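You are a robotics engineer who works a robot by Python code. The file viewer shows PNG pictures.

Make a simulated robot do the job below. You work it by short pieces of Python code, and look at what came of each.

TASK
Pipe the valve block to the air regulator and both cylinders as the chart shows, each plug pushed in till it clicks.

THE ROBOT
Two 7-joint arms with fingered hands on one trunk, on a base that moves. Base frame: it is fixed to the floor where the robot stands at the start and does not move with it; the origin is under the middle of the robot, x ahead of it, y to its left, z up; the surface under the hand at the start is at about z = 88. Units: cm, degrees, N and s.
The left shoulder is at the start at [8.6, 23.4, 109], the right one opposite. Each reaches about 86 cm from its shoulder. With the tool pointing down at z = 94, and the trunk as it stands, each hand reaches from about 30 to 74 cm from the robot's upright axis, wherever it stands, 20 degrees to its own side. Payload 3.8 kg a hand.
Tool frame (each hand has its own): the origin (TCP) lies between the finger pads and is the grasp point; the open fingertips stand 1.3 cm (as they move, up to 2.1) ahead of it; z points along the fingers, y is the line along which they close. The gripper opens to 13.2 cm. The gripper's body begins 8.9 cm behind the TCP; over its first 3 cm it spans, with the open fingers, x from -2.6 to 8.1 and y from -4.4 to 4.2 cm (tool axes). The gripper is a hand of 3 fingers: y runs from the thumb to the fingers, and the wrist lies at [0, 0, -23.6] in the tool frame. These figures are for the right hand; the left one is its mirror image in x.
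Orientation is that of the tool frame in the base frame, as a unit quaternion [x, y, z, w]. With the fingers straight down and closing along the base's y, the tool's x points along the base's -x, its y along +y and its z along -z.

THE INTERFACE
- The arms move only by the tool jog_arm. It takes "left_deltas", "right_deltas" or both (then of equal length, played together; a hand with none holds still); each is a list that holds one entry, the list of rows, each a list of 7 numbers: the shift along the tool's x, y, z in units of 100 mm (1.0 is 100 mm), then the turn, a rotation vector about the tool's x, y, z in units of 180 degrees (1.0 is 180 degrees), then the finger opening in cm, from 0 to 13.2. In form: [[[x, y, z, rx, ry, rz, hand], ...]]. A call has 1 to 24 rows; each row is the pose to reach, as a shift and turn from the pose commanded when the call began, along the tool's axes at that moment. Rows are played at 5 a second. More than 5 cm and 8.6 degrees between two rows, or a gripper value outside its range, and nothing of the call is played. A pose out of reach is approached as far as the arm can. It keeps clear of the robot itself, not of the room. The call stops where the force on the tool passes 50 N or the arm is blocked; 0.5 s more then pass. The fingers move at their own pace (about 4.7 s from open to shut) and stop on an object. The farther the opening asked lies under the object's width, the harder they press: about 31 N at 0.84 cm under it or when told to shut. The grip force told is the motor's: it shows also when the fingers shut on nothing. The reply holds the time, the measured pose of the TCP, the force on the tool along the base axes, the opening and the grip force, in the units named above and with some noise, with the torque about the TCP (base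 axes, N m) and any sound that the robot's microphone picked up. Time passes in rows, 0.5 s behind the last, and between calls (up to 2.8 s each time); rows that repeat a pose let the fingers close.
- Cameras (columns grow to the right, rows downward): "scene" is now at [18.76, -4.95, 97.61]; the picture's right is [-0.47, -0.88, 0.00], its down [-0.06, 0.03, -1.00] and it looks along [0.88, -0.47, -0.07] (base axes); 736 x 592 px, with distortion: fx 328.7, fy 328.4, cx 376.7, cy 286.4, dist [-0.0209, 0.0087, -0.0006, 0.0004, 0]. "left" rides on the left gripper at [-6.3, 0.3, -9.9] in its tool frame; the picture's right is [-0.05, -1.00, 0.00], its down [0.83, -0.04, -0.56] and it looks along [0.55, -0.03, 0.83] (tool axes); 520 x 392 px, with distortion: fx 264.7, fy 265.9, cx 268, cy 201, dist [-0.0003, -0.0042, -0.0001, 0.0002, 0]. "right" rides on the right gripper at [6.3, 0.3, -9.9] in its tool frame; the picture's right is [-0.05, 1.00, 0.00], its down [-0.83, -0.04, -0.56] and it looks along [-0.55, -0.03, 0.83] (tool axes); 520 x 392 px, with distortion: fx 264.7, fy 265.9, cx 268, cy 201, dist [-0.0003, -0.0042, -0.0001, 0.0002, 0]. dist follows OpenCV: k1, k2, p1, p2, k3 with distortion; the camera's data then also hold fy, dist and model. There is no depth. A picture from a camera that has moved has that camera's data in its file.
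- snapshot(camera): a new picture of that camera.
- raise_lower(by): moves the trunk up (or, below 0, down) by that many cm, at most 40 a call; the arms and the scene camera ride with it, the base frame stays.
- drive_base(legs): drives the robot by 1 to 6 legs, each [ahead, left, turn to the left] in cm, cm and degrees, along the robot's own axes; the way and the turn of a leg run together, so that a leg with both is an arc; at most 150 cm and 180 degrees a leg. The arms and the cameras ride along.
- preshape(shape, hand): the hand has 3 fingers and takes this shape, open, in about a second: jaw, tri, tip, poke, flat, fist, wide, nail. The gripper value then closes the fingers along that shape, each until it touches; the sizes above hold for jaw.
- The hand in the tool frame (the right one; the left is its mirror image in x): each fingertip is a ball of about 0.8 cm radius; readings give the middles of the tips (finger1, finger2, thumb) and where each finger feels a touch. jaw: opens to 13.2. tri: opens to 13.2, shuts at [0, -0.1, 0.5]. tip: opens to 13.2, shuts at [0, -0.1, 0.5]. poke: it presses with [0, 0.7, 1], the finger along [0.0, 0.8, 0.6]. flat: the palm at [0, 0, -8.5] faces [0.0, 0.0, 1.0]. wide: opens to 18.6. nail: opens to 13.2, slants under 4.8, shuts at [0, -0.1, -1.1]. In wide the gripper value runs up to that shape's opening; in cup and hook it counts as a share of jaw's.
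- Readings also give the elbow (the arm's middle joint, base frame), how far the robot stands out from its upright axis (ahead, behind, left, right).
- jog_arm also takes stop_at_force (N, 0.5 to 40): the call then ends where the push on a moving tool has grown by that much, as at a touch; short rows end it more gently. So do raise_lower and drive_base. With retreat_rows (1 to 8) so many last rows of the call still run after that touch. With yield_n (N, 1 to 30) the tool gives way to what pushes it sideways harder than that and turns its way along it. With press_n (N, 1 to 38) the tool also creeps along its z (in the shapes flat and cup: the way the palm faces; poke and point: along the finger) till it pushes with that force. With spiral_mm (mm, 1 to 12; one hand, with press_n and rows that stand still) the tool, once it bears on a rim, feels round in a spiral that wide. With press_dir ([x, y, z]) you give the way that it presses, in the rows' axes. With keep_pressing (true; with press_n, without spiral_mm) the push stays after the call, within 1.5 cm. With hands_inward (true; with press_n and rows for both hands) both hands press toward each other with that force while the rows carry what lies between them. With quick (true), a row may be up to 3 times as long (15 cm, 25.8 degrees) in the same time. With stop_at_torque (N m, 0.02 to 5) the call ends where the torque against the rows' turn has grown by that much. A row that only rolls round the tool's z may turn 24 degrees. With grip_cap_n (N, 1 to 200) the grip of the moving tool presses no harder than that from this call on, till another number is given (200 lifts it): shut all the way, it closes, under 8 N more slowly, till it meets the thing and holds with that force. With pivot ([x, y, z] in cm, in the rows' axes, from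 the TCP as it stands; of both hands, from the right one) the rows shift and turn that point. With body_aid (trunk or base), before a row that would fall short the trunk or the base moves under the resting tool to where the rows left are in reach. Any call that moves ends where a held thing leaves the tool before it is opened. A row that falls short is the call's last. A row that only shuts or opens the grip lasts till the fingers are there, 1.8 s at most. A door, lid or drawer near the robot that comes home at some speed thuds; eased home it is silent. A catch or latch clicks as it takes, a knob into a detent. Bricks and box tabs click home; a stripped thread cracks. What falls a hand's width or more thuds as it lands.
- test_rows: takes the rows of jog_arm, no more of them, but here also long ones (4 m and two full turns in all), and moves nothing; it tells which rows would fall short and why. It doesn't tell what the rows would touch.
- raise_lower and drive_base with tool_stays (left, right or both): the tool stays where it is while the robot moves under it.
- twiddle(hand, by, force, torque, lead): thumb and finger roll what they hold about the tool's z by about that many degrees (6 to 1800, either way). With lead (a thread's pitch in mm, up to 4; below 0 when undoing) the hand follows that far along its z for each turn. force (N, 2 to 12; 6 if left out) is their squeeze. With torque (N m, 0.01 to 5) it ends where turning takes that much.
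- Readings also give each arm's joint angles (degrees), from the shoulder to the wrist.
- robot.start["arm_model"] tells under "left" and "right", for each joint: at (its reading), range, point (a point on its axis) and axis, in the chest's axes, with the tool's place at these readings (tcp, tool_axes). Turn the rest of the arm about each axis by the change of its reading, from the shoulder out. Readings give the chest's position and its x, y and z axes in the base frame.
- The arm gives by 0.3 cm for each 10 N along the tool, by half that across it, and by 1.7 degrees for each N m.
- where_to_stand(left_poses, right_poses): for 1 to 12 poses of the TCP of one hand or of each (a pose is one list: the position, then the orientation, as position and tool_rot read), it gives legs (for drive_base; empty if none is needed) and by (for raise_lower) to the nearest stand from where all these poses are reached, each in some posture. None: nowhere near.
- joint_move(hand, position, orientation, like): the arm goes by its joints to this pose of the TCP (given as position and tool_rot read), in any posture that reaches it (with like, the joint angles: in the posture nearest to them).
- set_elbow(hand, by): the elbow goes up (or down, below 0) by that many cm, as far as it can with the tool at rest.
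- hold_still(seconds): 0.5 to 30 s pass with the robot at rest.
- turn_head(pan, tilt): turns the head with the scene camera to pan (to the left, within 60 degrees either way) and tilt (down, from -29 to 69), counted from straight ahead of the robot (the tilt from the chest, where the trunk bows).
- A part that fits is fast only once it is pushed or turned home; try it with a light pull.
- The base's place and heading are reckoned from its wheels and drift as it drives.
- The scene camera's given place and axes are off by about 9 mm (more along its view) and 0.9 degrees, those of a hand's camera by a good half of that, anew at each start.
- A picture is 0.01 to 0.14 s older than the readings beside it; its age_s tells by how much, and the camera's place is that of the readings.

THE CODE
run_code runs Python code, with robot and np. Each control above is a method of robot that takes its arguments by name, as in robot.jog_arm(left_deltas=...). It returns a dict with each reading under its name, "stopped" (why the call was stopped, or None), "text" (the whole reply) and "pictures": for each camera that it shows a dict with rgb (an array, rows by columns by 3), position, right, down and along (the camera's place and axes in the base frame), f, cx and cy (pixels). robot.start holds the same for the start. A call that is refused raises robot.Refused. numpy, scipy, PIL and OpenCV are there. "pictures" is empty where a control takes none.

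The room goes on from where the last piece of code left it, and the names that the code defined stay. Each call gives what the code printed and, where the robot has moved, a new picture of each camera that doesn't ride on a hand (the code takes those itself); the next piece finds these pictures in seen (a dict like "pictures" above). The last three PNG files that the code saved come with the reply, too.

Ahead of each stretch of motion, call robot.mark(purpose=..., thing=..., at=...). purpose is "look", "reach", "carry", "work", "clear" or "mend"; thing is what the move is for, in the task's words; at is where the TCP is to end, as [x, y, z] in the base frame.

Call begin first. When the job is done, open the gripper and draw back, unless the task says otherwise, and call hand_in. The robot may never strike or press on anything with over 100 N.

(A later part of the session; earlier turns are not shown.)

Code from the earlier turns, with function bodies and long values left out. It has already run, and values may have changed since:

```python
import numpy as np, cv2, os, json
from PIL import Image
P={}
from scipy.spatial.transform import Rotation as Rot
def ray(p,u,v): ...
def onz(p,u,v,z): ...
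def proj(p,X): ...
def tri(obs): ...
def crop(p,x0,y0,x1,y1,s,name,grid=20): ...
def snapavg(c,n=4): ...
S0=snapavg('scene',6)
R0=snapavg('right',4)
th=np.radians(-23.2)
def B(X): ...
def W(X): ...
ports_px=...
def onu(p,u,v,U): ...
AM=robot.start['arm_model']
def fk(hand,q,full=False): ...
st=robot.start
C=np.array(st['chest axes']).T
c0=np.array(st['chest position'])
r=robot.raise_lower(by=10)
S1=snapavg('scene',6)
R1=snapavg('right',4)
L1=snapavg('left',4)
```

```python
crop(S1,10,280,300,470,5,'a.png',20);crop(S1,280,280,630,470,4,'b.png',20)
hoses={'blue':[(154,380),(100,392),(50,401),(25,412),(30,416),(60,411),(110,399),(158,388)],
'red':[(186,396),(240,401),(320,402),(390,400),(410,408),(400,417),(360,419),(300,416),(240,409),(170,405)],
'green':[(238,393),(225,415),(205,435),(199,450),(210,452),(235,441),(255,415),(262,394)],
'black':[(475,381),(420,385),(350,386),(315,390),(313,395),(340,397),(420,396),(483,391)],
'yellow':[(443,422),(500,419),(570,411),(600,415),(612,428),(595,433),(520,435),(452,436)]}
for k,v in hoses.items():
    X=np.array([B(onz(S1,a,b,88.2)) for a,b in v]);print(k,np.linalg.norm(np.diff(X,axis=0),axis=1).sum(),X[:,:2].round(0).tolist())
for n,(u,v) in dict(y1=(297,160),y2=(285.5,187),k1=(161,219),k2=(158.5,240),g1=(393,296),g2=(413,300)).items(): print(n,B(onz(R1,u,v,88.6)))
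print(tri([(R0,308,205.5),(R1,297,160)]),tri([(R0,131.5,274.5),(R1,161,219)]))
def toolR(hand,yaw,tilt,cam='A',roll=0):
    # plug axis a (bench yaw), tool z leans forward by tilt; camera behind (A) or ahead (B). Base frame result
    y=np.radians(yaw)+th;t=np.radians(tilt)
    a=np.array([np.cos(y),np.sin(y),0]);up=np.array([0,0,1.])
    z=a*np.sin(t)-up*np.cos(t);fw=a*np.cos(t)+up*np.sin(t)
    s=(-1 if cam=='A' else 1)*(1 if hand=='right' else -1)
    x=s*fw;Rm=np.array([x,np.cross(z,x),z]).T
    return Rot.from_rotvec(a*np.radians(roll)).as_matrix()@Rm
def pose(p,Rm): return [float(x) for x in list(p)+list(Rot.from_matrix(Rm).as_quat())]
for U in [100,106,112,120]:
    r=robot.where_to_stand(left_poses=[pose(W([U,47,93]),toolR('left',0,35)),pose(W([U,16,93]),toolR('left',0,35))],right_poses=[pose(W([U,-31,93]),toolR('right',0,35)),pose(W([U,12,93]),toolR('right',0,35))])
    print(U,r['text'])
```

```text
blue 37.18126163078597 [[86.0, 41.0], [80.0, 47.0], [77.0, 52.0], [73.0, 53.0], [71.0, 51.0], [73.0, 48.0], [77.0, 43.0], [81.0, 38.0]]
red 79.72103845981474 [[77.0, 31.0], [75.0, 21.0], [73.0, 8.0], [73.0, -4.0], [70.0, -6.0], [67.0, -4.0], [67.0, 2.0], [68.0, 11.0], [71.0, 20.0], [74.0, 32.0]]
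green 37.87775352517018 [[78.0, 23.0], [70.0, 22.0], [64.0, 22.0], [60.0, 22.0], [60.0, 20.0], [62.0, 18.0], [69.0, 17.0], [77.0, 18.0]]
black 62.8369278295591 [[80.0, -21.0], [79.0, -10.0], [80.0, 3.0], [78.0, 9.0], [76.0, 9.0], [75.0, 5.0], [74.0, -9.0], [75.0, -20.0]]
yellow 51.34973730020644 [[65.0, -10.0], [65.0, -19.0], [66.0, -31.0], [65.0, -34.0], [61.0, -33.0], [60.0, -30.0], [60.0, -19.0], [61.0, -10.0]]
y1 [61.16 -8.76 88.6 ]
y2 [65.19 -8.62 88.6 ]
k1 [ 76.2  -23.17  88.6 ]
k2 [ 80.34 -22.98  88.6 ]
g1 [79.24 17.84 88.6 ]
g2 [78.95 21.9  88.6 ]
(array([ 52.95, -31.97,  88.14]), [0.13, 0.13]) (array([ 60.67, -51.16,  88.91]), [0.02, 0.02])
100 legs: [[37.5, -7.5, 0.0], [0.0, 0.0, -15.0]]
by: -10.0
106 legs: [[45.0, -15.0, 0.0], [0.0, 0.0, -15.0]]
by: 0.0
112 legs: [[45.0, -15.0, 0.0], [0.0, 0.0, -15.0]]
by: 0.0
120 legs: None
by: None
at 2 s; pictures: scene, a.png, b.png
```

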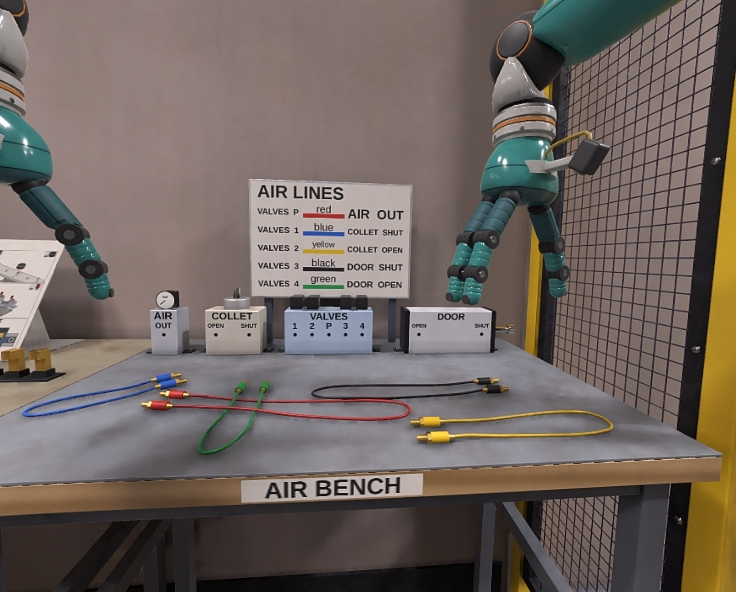

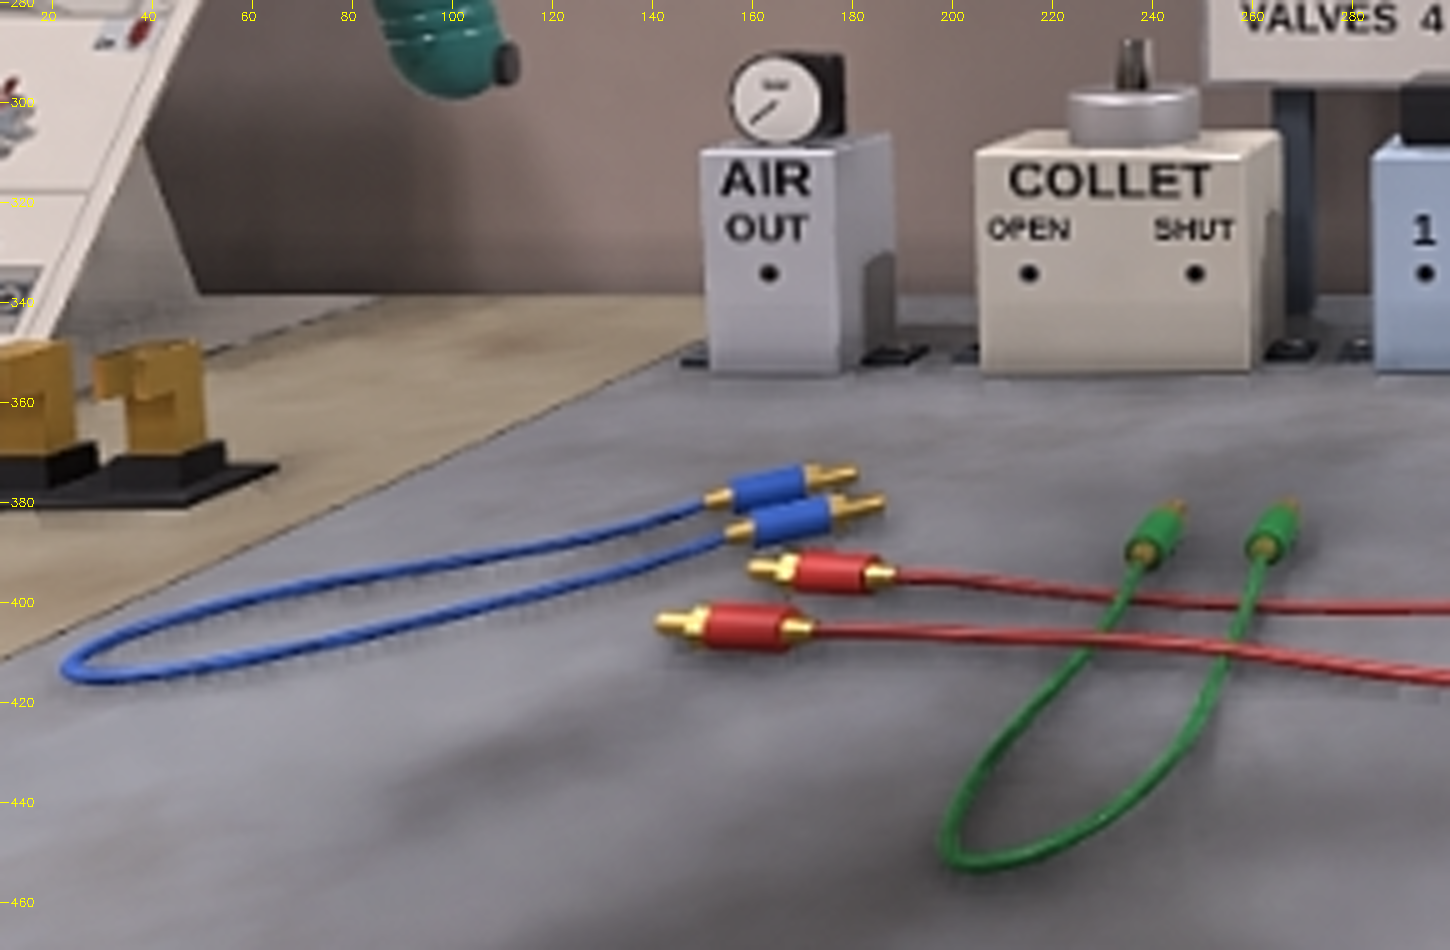

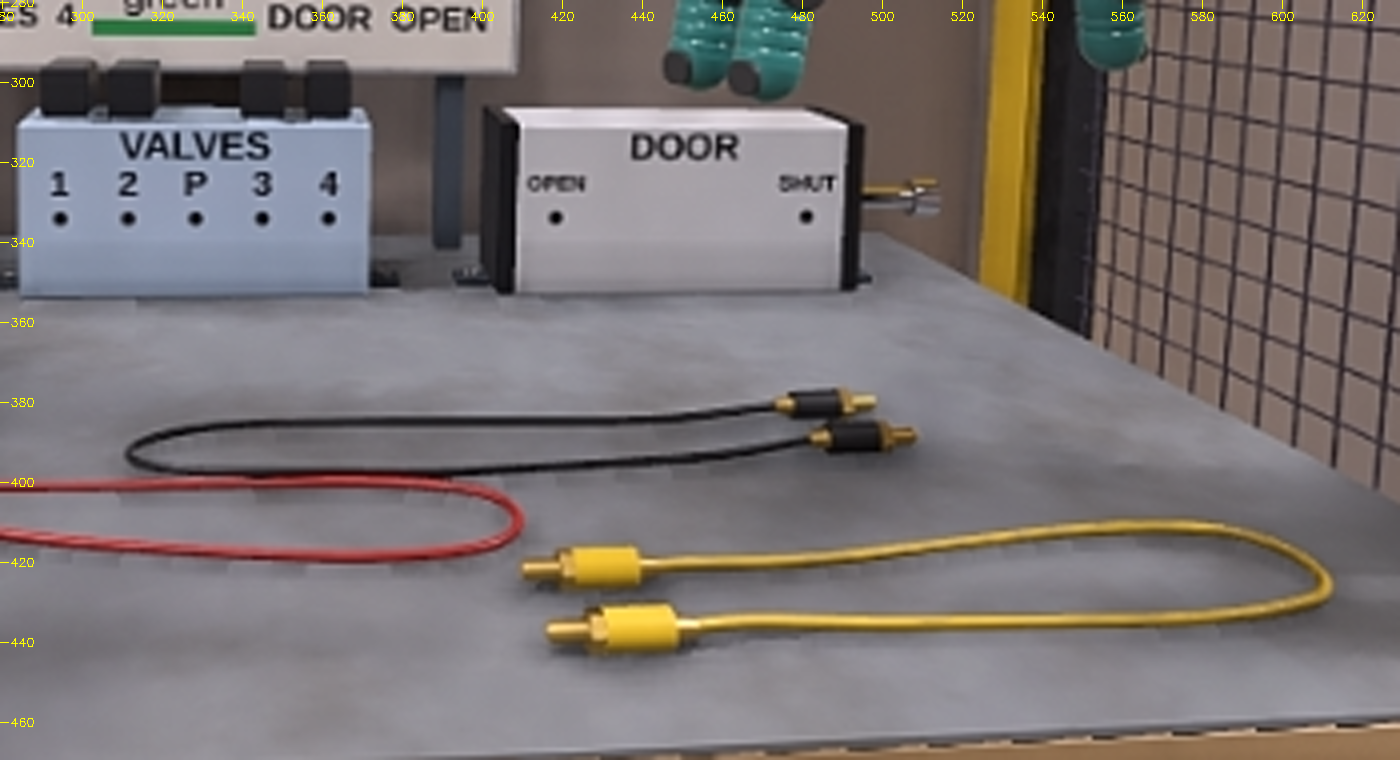

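```python
from scipy.optimize import least_squares
print('chart',B(tri([(S0,248,128),(S1,249.5,179.5)])[0]),'gauge top',B(tri([(S0,163,233),(S1,164.5,290.5)])[0]),'sol',B(tri([(S0,343,242),(S1,345,296)])[0]))
Cb=np.array([[0.993,0,-0.1177],[0,1,0],[0.1177,0,0.993]]).T;cb=np.array([-1.58,0.26,118.51])
def Rz(a): return Rot.from_euler('z',a,degrees=True).as_matrix()
def fkfast(hand,q):
    m=AM[hand];Rm=np.eye(3);t=np.zeros(3);pts=[];axs=[]
    for i in range(7):
        a=np.array(m['axis'][i]);a=a/np.linalg.norm(a);p=np.array(m['point'][i]);pts.append(Rm@p+t);axs.append(Rm@a)
        Ri=cv2.Rodrigues(a*np.radians(q[i]-m['at'][i]))[0];t=Rm@(p-Ri@p)+t;Rm=Rm@Ri
    return Rm@np.array(m['tcp'])+t,Rm@np.array(m['tool_axes']).T,np.array(pts),np.array(axs)
def ik(hand,p,Rm,Cw,cw,q0,it=120):
    pc=Cw.T@(p-cw);Rc=Cw.T@Rm;rg=np.array(AM[hand]['range']);q=np.array(q0,float);mid=rg.mean(1);hw=(rg[:,1]-rg[:,0])/2
    for i in range(it):
        t,Rt,pts,axs=fkfast(hand,q)
        e=np.r_[pc-t,20*cv2.Rodrigues(Rc@Rt.T)[0].ravel()]
        J=np.vstack([np.cross(axs,t-pts).T,20*axs.T]);Jp=J.T@np.linalg.inv(J@J.T+1.0*np.eye(6))
        s=(q-mid)/hw
        dq=Jp@e+((np.eye(7)-np.linalg.pinv(J)@J)@(-0.15*s**7) if i<it-15 else 0)
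        dq*=min(1,0.2/max(1e-9,np.abs(dq).max()))
        q=np.clip(q+np.degrees(dq),rg[:,0],rg[:,1])
    return q,np.linalg.norm(e),B(Cw@pts[3]+cw)
cases=[('left','redA',[77,33,89],80,50,'B',0),('left','AIR',[100,47.3,93],0,50,'B',0),('left','blue',[86,38,89],-40,50,'B',0),('left','1',[100,16.2,93],0,50,'B',0),('left','P',[100,8,93],0,50,'B',0),
('left','blue',[86,38,89],-40,28,'A',0),('left','1',[100,16.2,93],0,28,'A',0),
('right','red',[74,34,89],80,28,'A',0),('right','P',[100,8,93],0,28,'A',0),('right','y',[62,-8.6,89],90,28,'A',0),('right','y',[62,-8.6,89],180,28,'A',0),('right','2',[100,12,93],0,28,'A',0),('right','CO',[100,35.2,93],0,28,'A',25),('right','CO',[100,35.2,93],0,50,'B',0),('right','DO',[100,-15,93],0,28,'A',0),
('right','k',[78,-23,89],-92,28,'A',0),('right','k',[78,-23,89],-92,50,'B',0),('right','DS',[100,-31.4,93],0,50,'B',0),('right','DS',[100,-31.4,93],0,28,'A',0)]
for (ub,vb) in [(36,21)]:
    Rb=Rz(-23.2);Cw=Rb@Cb;cw=W([ub,vb,0])+Rb@cb
    for h,n,p,yaw,tl,cam,roll in cases:
        if h=='left': q0=[60,70,-30,70,-70,70,np.clip((110 if cam=='A' else -70)+yaw,-160,160)]
        else: q0=[60,70,-30,70,-70,70,np.clip((110 if cam=='A' else -70)-yaw,-160,160)]
        q,e,el=ik(h,W(p),toolR(h,yaw,tl,cam,roll),Cw,cw,q0);print(h,n,cam,yaw,q.round(0),round(e,2),el.round(0))
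```

```text
chart [108.26  28.06 132.09] gauge top [ 99.7   45.5  104.49] sol [101.57   3.9  102.69]
left redA B 80 [ 111.   12. -119.   88.  -82.   93.   80.] 0.0 [ 70.  36. 125.]
left AIR B 0 [  67.   63.  -70.   99. -147.   53.  -18.] 0.0 [ 61.  68. 115.]
left blue B -40 [  31.   59.  -35.  117. -129.   45.  -76.] 0.0 [ 51.  71. 103.]
left 1 B 0 [ 104.   17. -108.   73. -131.   57.   15.] 0.0 [ 71.  40. 123.]
left P B 0 [ 104.    2. -106.   53. -123.   56.    7.] 0.0 [ 68.  32. 120.]
left blue A -40 [  59.   63.  -58.  110. -113.   60.  111.] 0.0 [ 59.  69. 112.]
left 1 A 0 [  91.   13.  -72.   53. -121.   72.  152.] 0.0 [ 70.  40. 116.]
right red A 80 [  80.   27.  -75.  103. -110.   60.  103.] 0.0 [ 70.  -7. 112.]
right P A 0 [  77.   40.  -62.   79. -124.   75.  145.] 0.0 [ 68. -14. 114.]
right y A 90 [  4. 102. -22. 130. -68.  47.  24.] 0.0 [ 40. -35. 124.]
right y A 180 [ 75.  80. -86. 120. -73.  84. -39.] 0.0 [ 56. -30. 122.]
right 2 A 0 [  79.   34.  -63.   75. -126.   76.  147.] 0.0 [ 69. -11. 114.]
right CO A 0 [  82.    8.  -54.   51. -127.   59.  153.] 0.0 [ 69.   4. 111.]
right CO B 0 [ 104.    0. -106.   51. -123.   56.    6.] 0.0 [ 68.  11. 120.]
right DO A 0 [  70.   65.  -62.   77. -108.   61.  121.] 0.0 [ 61. -26. 117.]
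right k A -92 [  31.   35.   -3.  107. -164.  115.  172.] 11.34 [ 53. -20.  96.]
right k B -92 [  93.   62. -115.  103. -112.   95.   67.] 0.0 [ 64. -22. 123.]
right DS B 0 [  47.   76.  -47.   73. -104.   30.  -79.] 0.0 [ 53. -31. 114.]
right DS A 0 [ 65.  67. -55.  52. -93.  58.  87.] 0.0 [ 59. -27. 116.]
at 2 s; pictures: none, as the robot has not moved
```

```python
d=W([34,20,0])-np.array([-0.24,-0.28,0]);h=np.radians(11.6)
leg=(Rz(11.6)@d)/(np.sin(h)/h);print(leg)
robot.mark(purpose="reach",thing="air bench: stand square in front of the hoses",at=[float(x) for x in W([94.9,30.6,108.3])])
r=robot.drive_base(legs=[[float(leg[0]),float(leg[1]),-23.2]])
print(r['text'])
robot.mark(purpose="look",thing="hoses and ports",at=[float(x) for x in r['left_position']])
r=robot.turn_head(pan=12,tilt=28)
print(B(np.r_[r['robot x, y, heading'][:2],0]))
S2=snapavg('scene',6);R2=snapavg('right',4);L2=snapavg('left',4)
print({k:v for k,v in S2.items() if k!='rgb'})
crop(R2,0,0,520,392,2,'a.png',0);crop(L2,0,0,520,392,2,'b.png',0)
```

```text
[37.76 13.17  0.  ]
time: 4.9
left_position: [98.47, -9.81, 108.71]
left_tool_rot: [0.204, 0.979, 0.0, 0.0]
left_wrist_force: [0.7, -0.1, 1.2]
left_moment: [-0.01, -0.01, -0.01]
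left_finger_gap: 13.17
left_grasp_force: 0.1
left_shape: jaw
left_fingertips: [[-1.17, 7.42, 0.52], [1.19, 7.39, 0.42], [-0.01, -7.45, 0.41]]
left_joint angles: [105.5, 26.3, -70.5, 34.4, -86.9, 100.8, -59.2]
left_elbow: [79.16, 12.26, 126.52]
right_position: [65.55, -45.48, 108.82]
right_tool_rot: [0.204, 0.979, 0.0, 0.002]
right_wrist_force: [0.1, 0.5, 0.6]
right_moment: [0.02, 0.01, -0.01]
right_finger_gap: 13.21
right_grasp_force: 0.0
right_shape: jaw
right_fingertips: [[1.21, 7.4, 0.49], [-1.18, 7.33, 0.48], [0.01, -7.53, 0.38]]
right_joint angles: [-36.1, 146.7, 35.3, 87.4, -44.2, 72.4, 107.6]
right_elbow: [36.72, -40.47, 139.66]
trunk travel left (down, up): [-48.2, -0.1]
robot x, y, heading: [38.68, 4.89, -23.4]
stands out: [69.4, 28.0, 31.2, 49.6]
chest position: [36.97, 5.56, 118.39]
chest axes: [[0.9105, -0.3967, -0.1163], [0.3994, 0.9168, 0.0], [0.1066, -0.0465, 0.9932]]
head pan, tilt: [-28.3, 4.2]
[33.63 19.74  0.  ]
{'position': array([ 58.66,  -1.6 , 106.67]), 'right': array([-0.2 , -0.98,  0.  ]), 'down': array([-0.46,  0.09, -0.88]), 'along': array([ 0.87, -0.18, -0.47]), 'f': 328.7, 'cx': 376.7, 'cy': 286.4, 'fy': 328.4, 'dist': array([-0.02,  0.01, -0.  ,  0.  ,  0.  ]), 'model': 'radial', 'age_s': 0.04}
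at 6 s; pictures: scene, a.png, b.png
```

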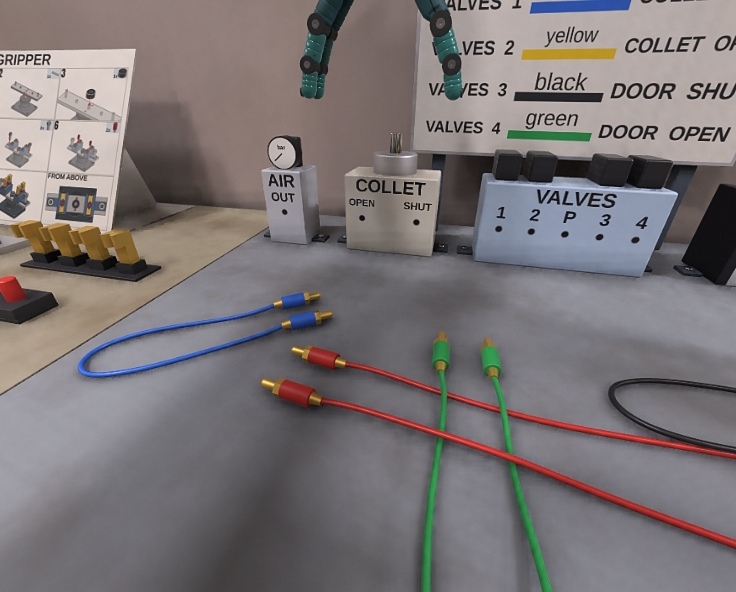

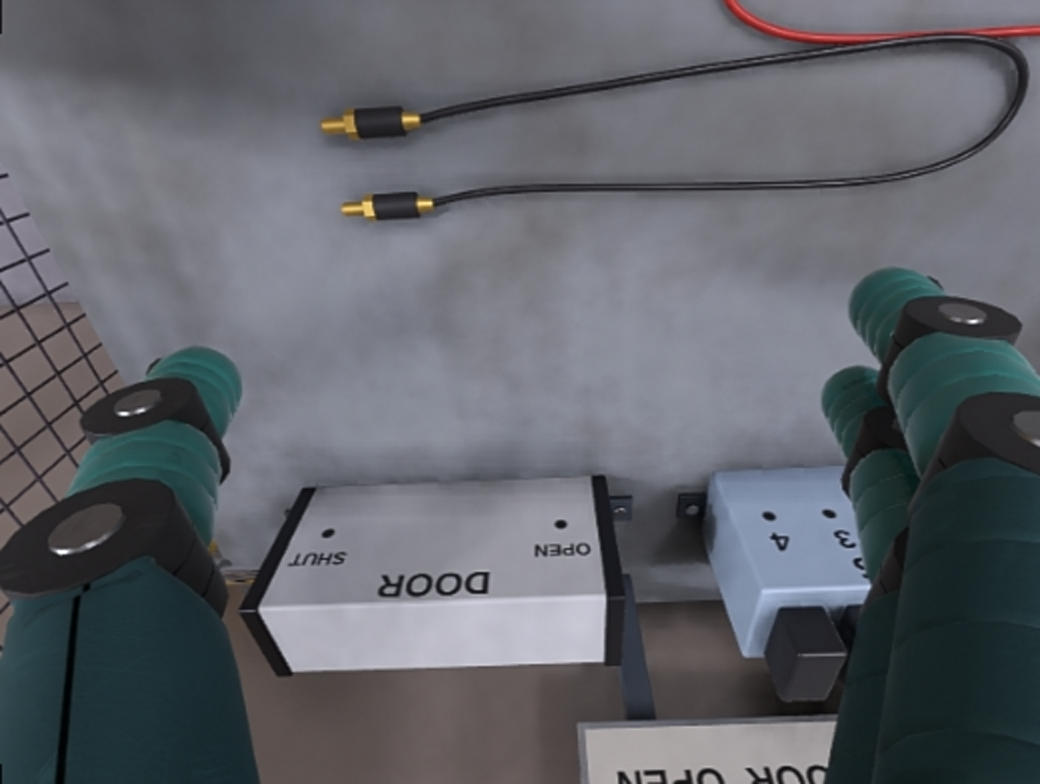

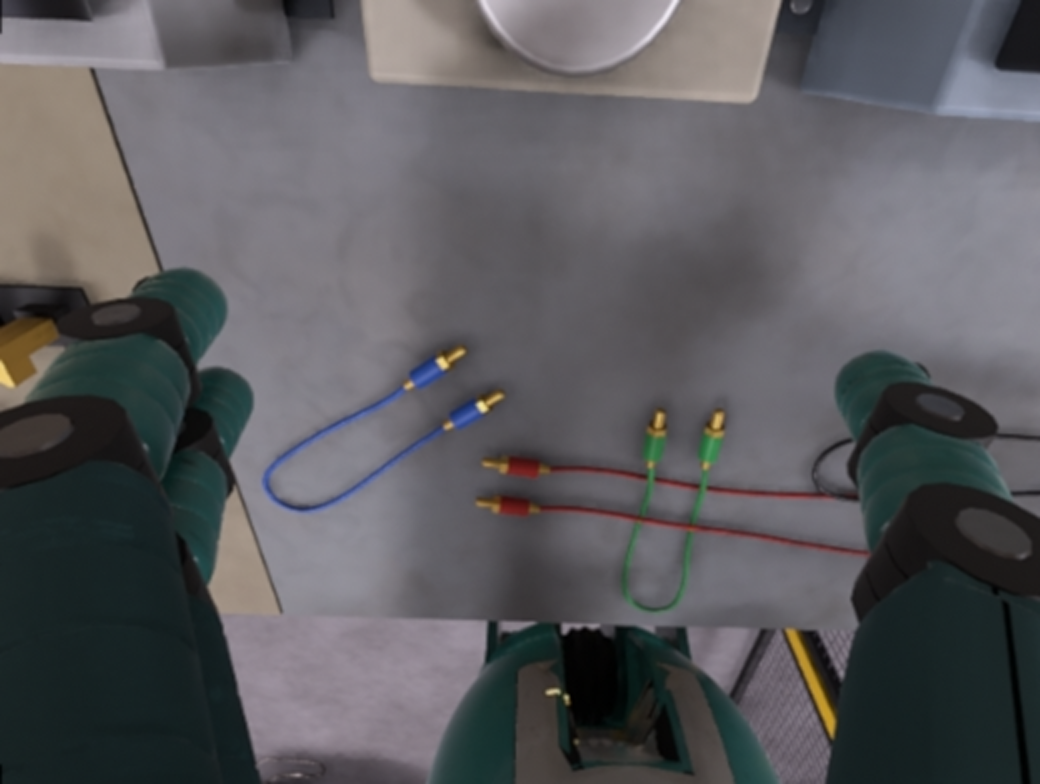

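```python
robot.mark(purpose="reach",thing="red hose's plug",at=[float(x) for x in W([77,33,89.3])])
r=robot.preshape(shape='tip',hand='left')
print(r['text'])
S3=snapavg('scene',6);L3=snapavg('left',4)
crop(L3,0,0,520,392,2,'b.png',0);crop(S3,250,0,510,130,5,'a.png',20)
```

```text
time: 7.2
left_position: [98.66, -9.93, 108.77]
left_tool_rot: [0.204, 0.979, 0.0, 0.0]
left_wrist_force: [-0.2, -0.1, -0.6]
left_moment: [0.01, 0.01, 0.01]
left_finger_gap: 13.17
left_grasp_force: 0.0
left_shape: tip
left_fingertips: [[-1.17, 7.42, 0.52], [1.19, 7.39, 0.42], [-0.01, -7.45, 0.41]]
left_joint angles: [105.5, 26.3, -70.5, 34.4, -86.9, 100.8, -59.2]
left_elbow: [78.94, 12.26, 126.33]
right_position: [65.65, -45.53, 108.71]
right_tool_rot: [0.204, 0.979, 0.0, 0.002]
right_wrist_force: [0.2, -0.5, 0.0]
right_moment: [-0.03, -0.02, -0.01]
right_finger_gap: 13.21
right_grasp_force: 0.0
right_shape: jaw
right_fingertips: [[1.21, 7.4, 0.49], [-1.18, 7.33, 0.48], [0.01, -7.53, 0.38]]
right_joint angles: [-36.1, 146.7, 35.3, 87.4, -44.2, 72.3, 107.6]
right_elbow: [36.72, -40.47, 139.66]
trunk travel left (down, up): [-48.2, -0.1]
robot x, y, heading: [38.69, 4.89, -23.4]
stands out: [69.5, 28.0, 31.2, 49.6]
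chest position: [36.96, 5.44, 118.39]
chest axes: [[0.9105, -0.3967, -0.117], [0.3995, 0.9168, 0.0], [0.1072, -0.0467, 0.9931]]
head pan, tilt: [12.0, 28.0]
at 7 s; pictures: scene, b.png, a.png
```

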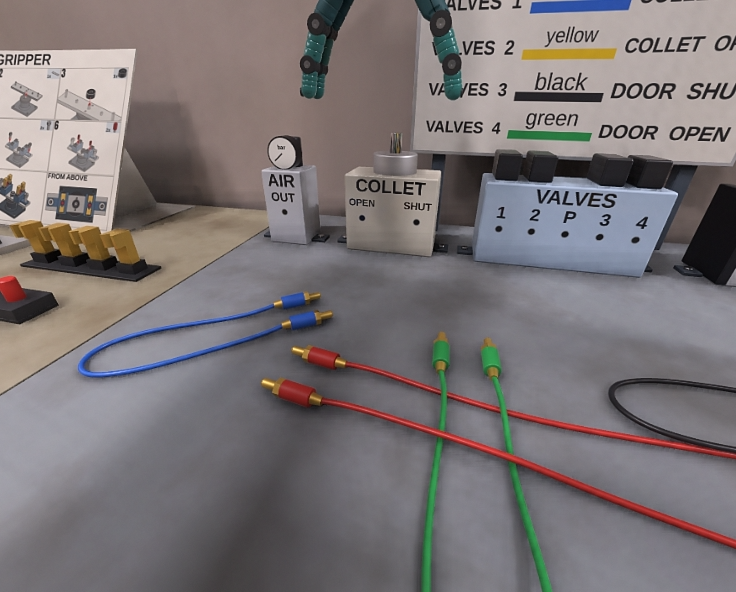

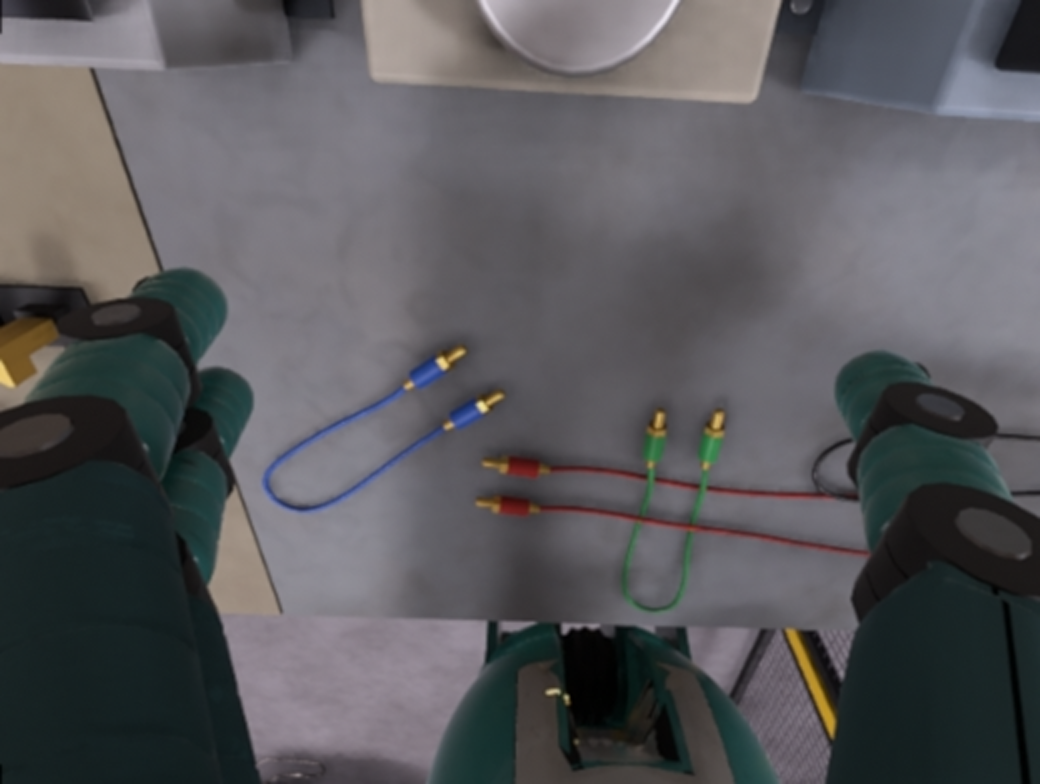

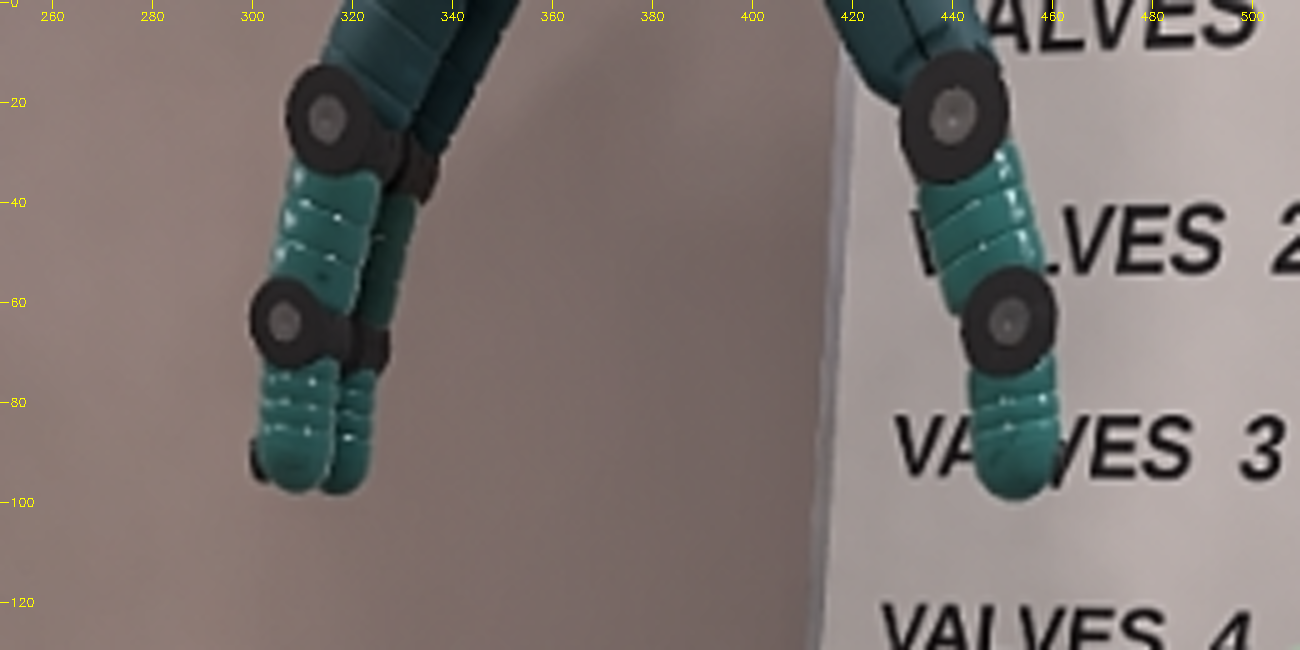

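```python
import time
t0=time.time()
rs=[robot.snapshot(camera='left') for i in range(6)]
print(time.time()-t0, rs[0].keys())
np.set_printoptions(precision=3)
for x in rs: p=x['pictures']['left'];print(p['position'],p['along'],p['right'],p['age_s'],p['rgb'][100,100])
crop(S3,250,280,370,420,9,'a.png',10);crop(L3,195,165,375,270,8,'b.png',10);crop(S3,415,320,525,390,10,'c.png',10)
```

```text
2.4949193000793457 dict_keys(['stopped', 'text', 'taken', 'pictures'])
[104.45 -12.08 118.67] [-0.519  0.195 -0.832] [-0.351 -0.936 -0.   ] 0.039 [136 134 140]
[104.45 -12.08 118.67] [-0.519  0.195 -0.832] [-0.351 -0.936 -0.   ] 0.039 [123 119 127]
[104.45 -12.08 118.67] [-0.519  0.195 -0.832] [-0.351 -0.936 -0.   ] 0.039 [130 127 134]
[104.45 -12.08 118.67] [-0.519  0.195 -0.832] [-0.351 -0.936 -0.   ] 0.039 [126 122 130]
[104.45 -12.08 118.67] [-0.519  0.195 -0.832] [-0.351 -0.936 -0.   ] 0.039 [124 121 128]
[104.45 -12.08 118.67] [-0.519  0.195 -0.832] [-0.351 -0.936 -0.   ] 0.039 [122 117 126]
at 7 s; pictures: a.png, b.png, c.png
```

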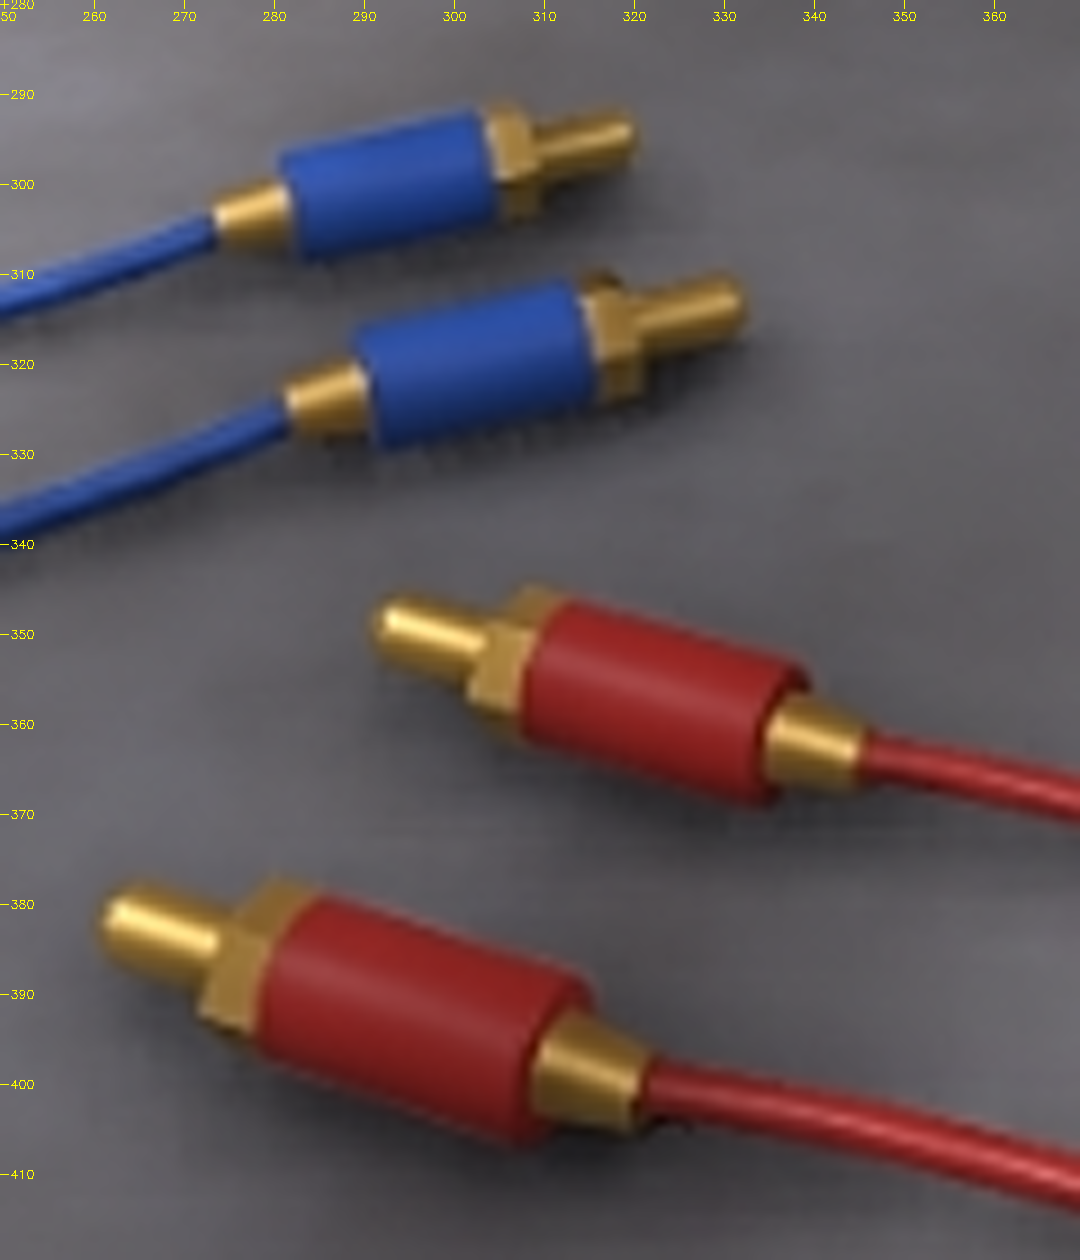

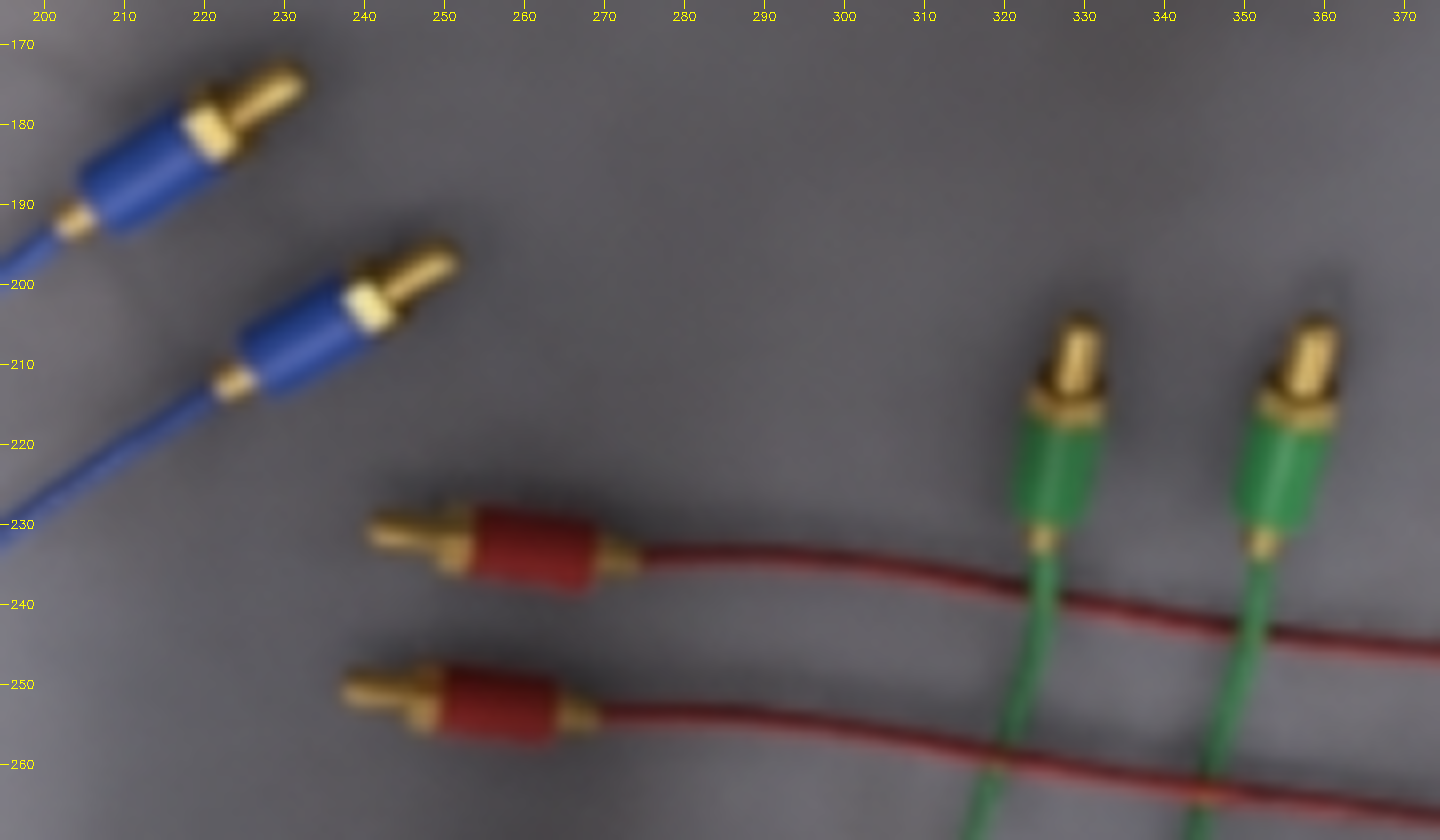

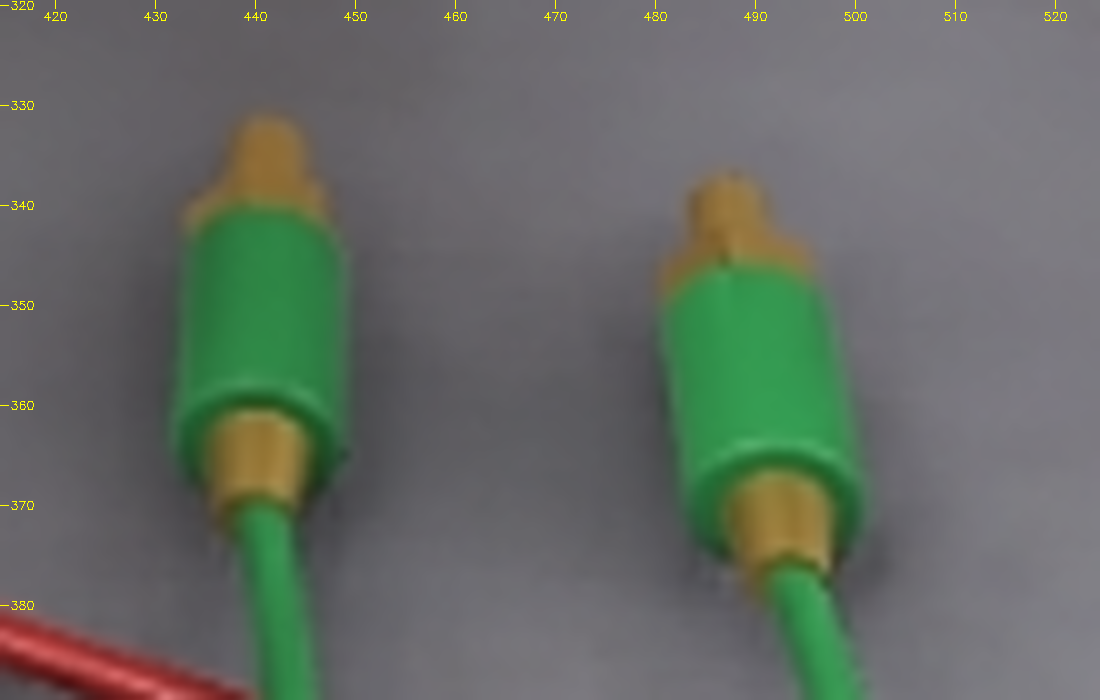

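```python
print(L2['position'],L3['position'],L2['along'],L3['along'],S2['position'],S3['position'])
SH=dict(Lp=1.25,rp=0.32,Lh=0.5,rh=0.68,Lb=2.8,rb=0.7,Lf=0.8,rf1=0.44,rf0=0.3)
def projf(p,X):
    X=(np.atleast_2d(X)-p['position'])@np.array([p['right'],p['down'],p['along']]).T
    x=X[:,0]/X[:,2];y=X[:,1]/X[:,2];k1,k2,p1,p2,k3=p['dist'];r2=x*x+y*y;g=1+k1*r2+k2*r2*r2
    return np.stack([p['f']*(x*g+2*p1*x*y+p2*(r2+2*x*x))+p['cx'],p['fy']*(y*g+p1*(r2+2*y*y)+2*p2*x*y)+p['cy']],1)
def unit(v): v=np.array(v,float);return v/np.linalg.norm(v)
def axis(yaw,pitch=0):
    y=np.radians(yaw)+th;q=np.radians(pitch);return np.array([np.cos(y)*np.cos(q),np.sin(y)*np.cos(q),np.sin(q)])
def yawpitch(a):
    b=B(a);return np.degrees(np.arctan2(b[1],b[0])),np.degrees(np.arcsin(b[2]/np.linalg.norm(b)))
_ph=np.linspace(0,2*np.pi,40,endpoint=False)
def polys(p,c,a,sh):
    e1=unit(np.cross(a,[0,0,1.]));e2=np.cross(a,e1);ring=np.outer(np.cos(_ph),e1)+np.outer(np.sin(_ph),e2)
    s=sh;k=0.22
    segs=[(1,[(0,s['rp']),(s['Lp']-k,s['rp']),(s['Lp']-k*.5,s['rp']-k*.134),(s['Lp']-k*.134,s['rp']-k*.5),(s['Lp'],s['rp']-k)]),(1,[(-s['Lh'],s['rh']),(0,s['rh'])]),(2,[(-s['Lb'],s['rb']-.04),(-s['Lb']+.04,s['rb']),(-s['Lh'],s['rb'])]),(1,[(-s['Lb']-s['Lf'],s['rf0']),(-s['Lb'],s['rf1'])]),(2,[(-s['Lb']-s['Lf']-1.0,.2),(-s['Lb']-s['Lf'],.2)])]
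    xc=(p['position']-c)@a;out=[]
    for i,(cl,pr) in enumerate(segs):
        X=np.vstack([c+a*x+ring*r for x,r in pr]);uv=projf(p,X)
        out.append((max(pr[0][0]-xc,xc-pr[-1][0]),cl,cv2.convexHull(uv.astype(np.float32))[:,0],i))
    return sorted(out,key=lambda t:-t[0])
def rend(p,c,a,sh,box,ss=6,blur=0.8,skip=()):
    x0,y0,x1,y1=box;im=np.zeros(((y1-y0)*ss,(x1-x0)*ss,3),np.uint8)
    for _,cl,hv,i in polys(p,c,a,sh):
        if i in skip: continue
        cv2.fillConvexPoly(im,np.round((((hv-[x0,y0])+.5)*ss-.5)*16).astype(np.int32),(255,0,0) if cl==1 else (0,255,0),8,4)
    m=cv2.resize(im[...,:2].astype(np.float32)/255,(x1-x0,y1-y0),interpolation=cv2.INTER_AREA)
    return cv2.GaussianBlur(m,(0,0),blur) if blur else m
def feats(rgb,black):
    f=rgb.astype(float);s=f.sum(-1)+30
    F=[(f[...,0]-f[...,2])/s,(2*f[...,1]-f[...,0]-f[...,2])/s/1.73]
    if black: F.append(np.minimum(f.mean(-1),95)/200)
    return np.stack(F,-1)
def tealmask(rgb):
    f=cv2.GaussianBlur(rgb.astype(np.float32),(0,0),.7);r_,g,b=f[...,0],f[...,1],f[...,2]
    m=((g>r_*1.25+2)&(b>g*0.8)&(b<g*1.2)).astype(np.uint8)
    m=cv2.morphologyEx(m,cv2.MORPH_OPEN,np.ones((5,5),np.uint8))
    return cv2.dilate(m,np.ones((5,5),np.uint8))>0
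def fitplug(views,c,yaw,pitch=0,black=False,zpri=None,ppri=None,shape=(),it=3,extra=None):
    x=np.r_[c,yaw,pitch,[SH[k] for k in shape]].astype(float)
    for rep in range(it):
        data=[];sh=dict(SH,**dict(zip(shape,x[5:])))
        for p in views:
            a=axis(x[3],x[4]);uv=np.vstack([q[2] for q in polys(p,x[:3],a,sh)]);H,Wd=p['rgb'].shape[:2]
            sc=p['f']/np.linalg.norm(x[:3]-p['position']);g=int(max(3,sc*(0.45 if rep==0 else 0.25)))
            box=(max(0,int(uv[:,0].min())-g-2),max(0,int(uv[:,1].min())-g-2),min(Wd,int(uv[:,0].max())+g+3),min(H,int(uv[:,1].max())+g+3))
            sub=p['rgb'][box[1]:box[3],box[0]:box[2]]
            m=cv2.dilate((rend(p,x[:3],a,sh,box,blur=0,skip=(4,)).sum(-1)>.3).astype(np.uint8),cv2.getStructuringElement(cv2.MORPH_ELLIPSE,(2*g+1,2*g+1)))>0
            m&=~tealmask(p['rgb'])[box[1]:box[3],box[0]:box[2]]
            if 'mask' in p: m&=~p['mask'][box[1]:box[3],box[0]:box[2]]
            data.append((p,box,m,feats(sub,black)[m]))
        def res(x):
            sh=dict(SH,**dict(zip(shape,x[5:])));a=axis(x[3],x[4]);out=[]
            for p,box,m,F in data:
                M=rend(p,x[:3],a,sh,box)[m];A=np.c_[M,1-M.sum(1)]
                co=np.linalg.solve(A.T@A+1e-3*np.eye(3),A.T@F);out.append((A@co-F).ravel()/0.1)
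            if zpri: out.append([(x[2]-zpri[0])/zpri[1]])
            if ppri: out.append([(x[4]-ppri[0])/ppri[1]])
            if extra: out.append(extra(x[:3],a))
            return np.concatenate(out)
        st_=np.r_[.02,.02,.02,.7,.7,[.02]*len(shape)]
        for k in range(6):
            r0=res(x);J=np.stack([(res(x+np.eye(len(x))[i]*st_[i])-res(x-np.eye(len(x))[i]*st_[i]))/2 for i in range(len(x))],1)
            dx=-np.linalg.solve(J.T@J+1e-3*np.eye(len(x)),J.T@r0);dx*=min(1,10/np.abs(dx).max())
            cs=[(np.sum(res(x+dx*st_*f)**2),f) for f in (0,.5,1,2)];f=min(cs)[1];x=x+dx*st_*f
            if f==0: break
    return x
def overlay(items,name,size=420):
    tiles=[]
    for p,x in items:
        pl=polys(p,x[:3],axis(x[3],x[4]),SH);uv=np.vstack([q[2] for q in pl]);cen=(uv.min(0)+uv.max(0))/2;hw=(uv.max(0)-uv.min(0)).max()*.65+4
        s=size/(2*hw);M=np.array([[s,0,size/2-s*cen[0]],[0,s,size/2-s*cen[1]]])
        t=cv2.warpAffine(p['rgb'],M,(size,size),flags=cv2.INTER_CUBIC)
        for _,cl,hv,i in pl:
            if i<4: cv2.polylines(t,[np.round((hv@M[:,:2].T+M[:,2])*16).astype(np.int32)],True,(255,255,255),1,cv2.LINE_AA,4)
        tiles.append(t)
    n=min(len(tiles),max(1,1500//size))
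    while len(tiles)%n: tiles.append(np.zeros_like(tiles[0]))
    Image.fromarray(np.vstack([np.hstack(tiles[i:i+n]) for i in range(0,len(tiles),n)])).save(name)
def initplug(p,tip,tail,z=88.6):
    A=onz(p,*tip,z);Bk=onz(p,*tail,z);a=unit(A-Bk);return (A+Bk)/2+a*1.17,yawpitch(a)[0]
clicks={'S3':dict(b1=((320,294.5),(273.5,304.5)),b2=((332.5,313.5),(281.5,325)),r1=((291,349),(346,363)),r2=((260.5,381.5),(321,400.5)),g2=((441.5,333),(440,371)),g1=((487,338.5),(493,377))),
'L3':dict(b1=((232,175),(202,193)),b2=((251,197),(222,213.5)),r1=((240.5,231),(274.5,234.5)),r2=((237.5,250.5),(269.5,254)),g2=((330,205.5),(324.5,233)),g1=((360,206),(352,233.5))),
'R2':dict(k1=((160,63.5),(210,60.5)),k2=((170.5,104.5),(216.5,102))),
'R1':dict(k1=((139.5,214.5),(176,223)),k2=((137,235.5),(172,243.5)),y1=((319.5,166.5),(281,154.5)),y2=((306.5,193),(270,182.5)),g1=((384.5,305),(400.5,287.5)),g2=((404,309),(421,292))),
'R0':dict(y1=((337,215),(286.5,200)),y2=((318,245.5),(271,233))),
'S1':dict(b1=((181.5,374),(150.5,380)),b2=((186.5,380),(154.5,386.5)),r1=((159,393),(188.5,394.5)),r2=((140.5,404),(172.5,405.5)),k1=((508.5,388.5),(482,389)),k2=((498.5,380),(473,380.5)),y1=((415.5,437),(454.5,436)),y2=((409.5,422),(444.5,421)))}
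V=dict(S0=S0,S1=S1,S3=S3,L3=L3,R0=R0,R1=R1,R2=R2)
t0=time.time();fits={};items=[]
for vn,d in clicks.items():
    for n,(tp,tl) in d.items():
        c,yw=initplug(V[vn],tp,tl);x=fitplug([V[vn]],c,yw,black=n[0]=='k',zpri=(88.6,.5),ppri=(0,.3));fits[vn,n]=x;items.append((V[vn],x));print(vn,n,B(x[:3]),x[3:])
print(time.time()-t0);overlay(items,'a.png',250)
```

```text
[104.45 -12.09 118.67] [104.45 -12.08 118.67] [-0.519  0.195 -0.832] [-0.519  0.195 -0.832] [ 58.66  -1.6  106.67] [ 58.66  -1.6  106.67]
S3 b1 [82.993 35.087 89.112] [-52.903   0.205]
S3 b2 [79.59  32.546 89.195] [-53.444   0.251]
S3 r1 [74.732 31.891 88.678] [81.83   1.178]
S3 r2 [70.852 32.576 88.455] [81.748  1.324]
S3 g2 [78.643 20.807 88.514] [1.743 0.802]
S3 g1 [79.177 16.619 88.122] [1.814 0.742]
L3 b1 [83.917 34.994 88.652] [-52.42   -0.017]
L3 b2 [80.882 32.459 88.888] [-53.036  -0.113]
L3 r1 [75.01  31.554 88.4  ] [84.521  0.041]
L3 r2 [70.642 32.133 88.034] [83.391  0.088]
L3 g2 [79.372 20.63  88.775] [2.034 0.043]
L3 g1 [79.548 16.614 88.836] [ 1.713 -0.074]
R2 k1 [ 74.737 -25.241  88.887] [-89.997   0.243]
R2 k2 [ 78.807 -25.284  88.74 ] [-89.823   0.2  ]
R1 k1 [ 75.967 -24.689  88.815] [-88.059   0.121]
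R1 k2 [ 80.226 -24.701  88.659] [-87.19    0.052]
R1 y1 [60.982 -7.313 88.708] [91.572  0.06 ]
R1 y2 [64.959 -7.281 88.853] [91.319  0.039]
R1 g1 [80.492 17.692 88.601] [1.32  0.008]
R1 g2 [80.406 21.792 88.519] [2.699 0.063]
R0 y1 [60.786 -7.197 88.891] [91.319  0.268]
R0 y2 [64.772 -7.191 88.993] [91.053  0.184]
S1 b1 [85.471 37.224 88.967] [-52.616   0.043]
S1 b2 [82.316 34.76  89.073] [-55.089  -0.039]
S1 r1 [77.485 34.053 88.564] [83.352  0.624]
S1 r2 [73.277 34.54  88.551] [83.102  0.639]
S1 k1 [ 75.058 -23.781  88.52 ] [-88.939  -0.084]
S1 k2 [ 79.008 -23.813  88.46 ] [-93.523  -0.06 ]
S1 y1 [60.273 -6.57  88.564] [88.366  0.021]
S1 y2 [64.328 -6.521 88.598] [88.06   0.036]
2.5810391902923584
at 7 s; pictures: a.png
```

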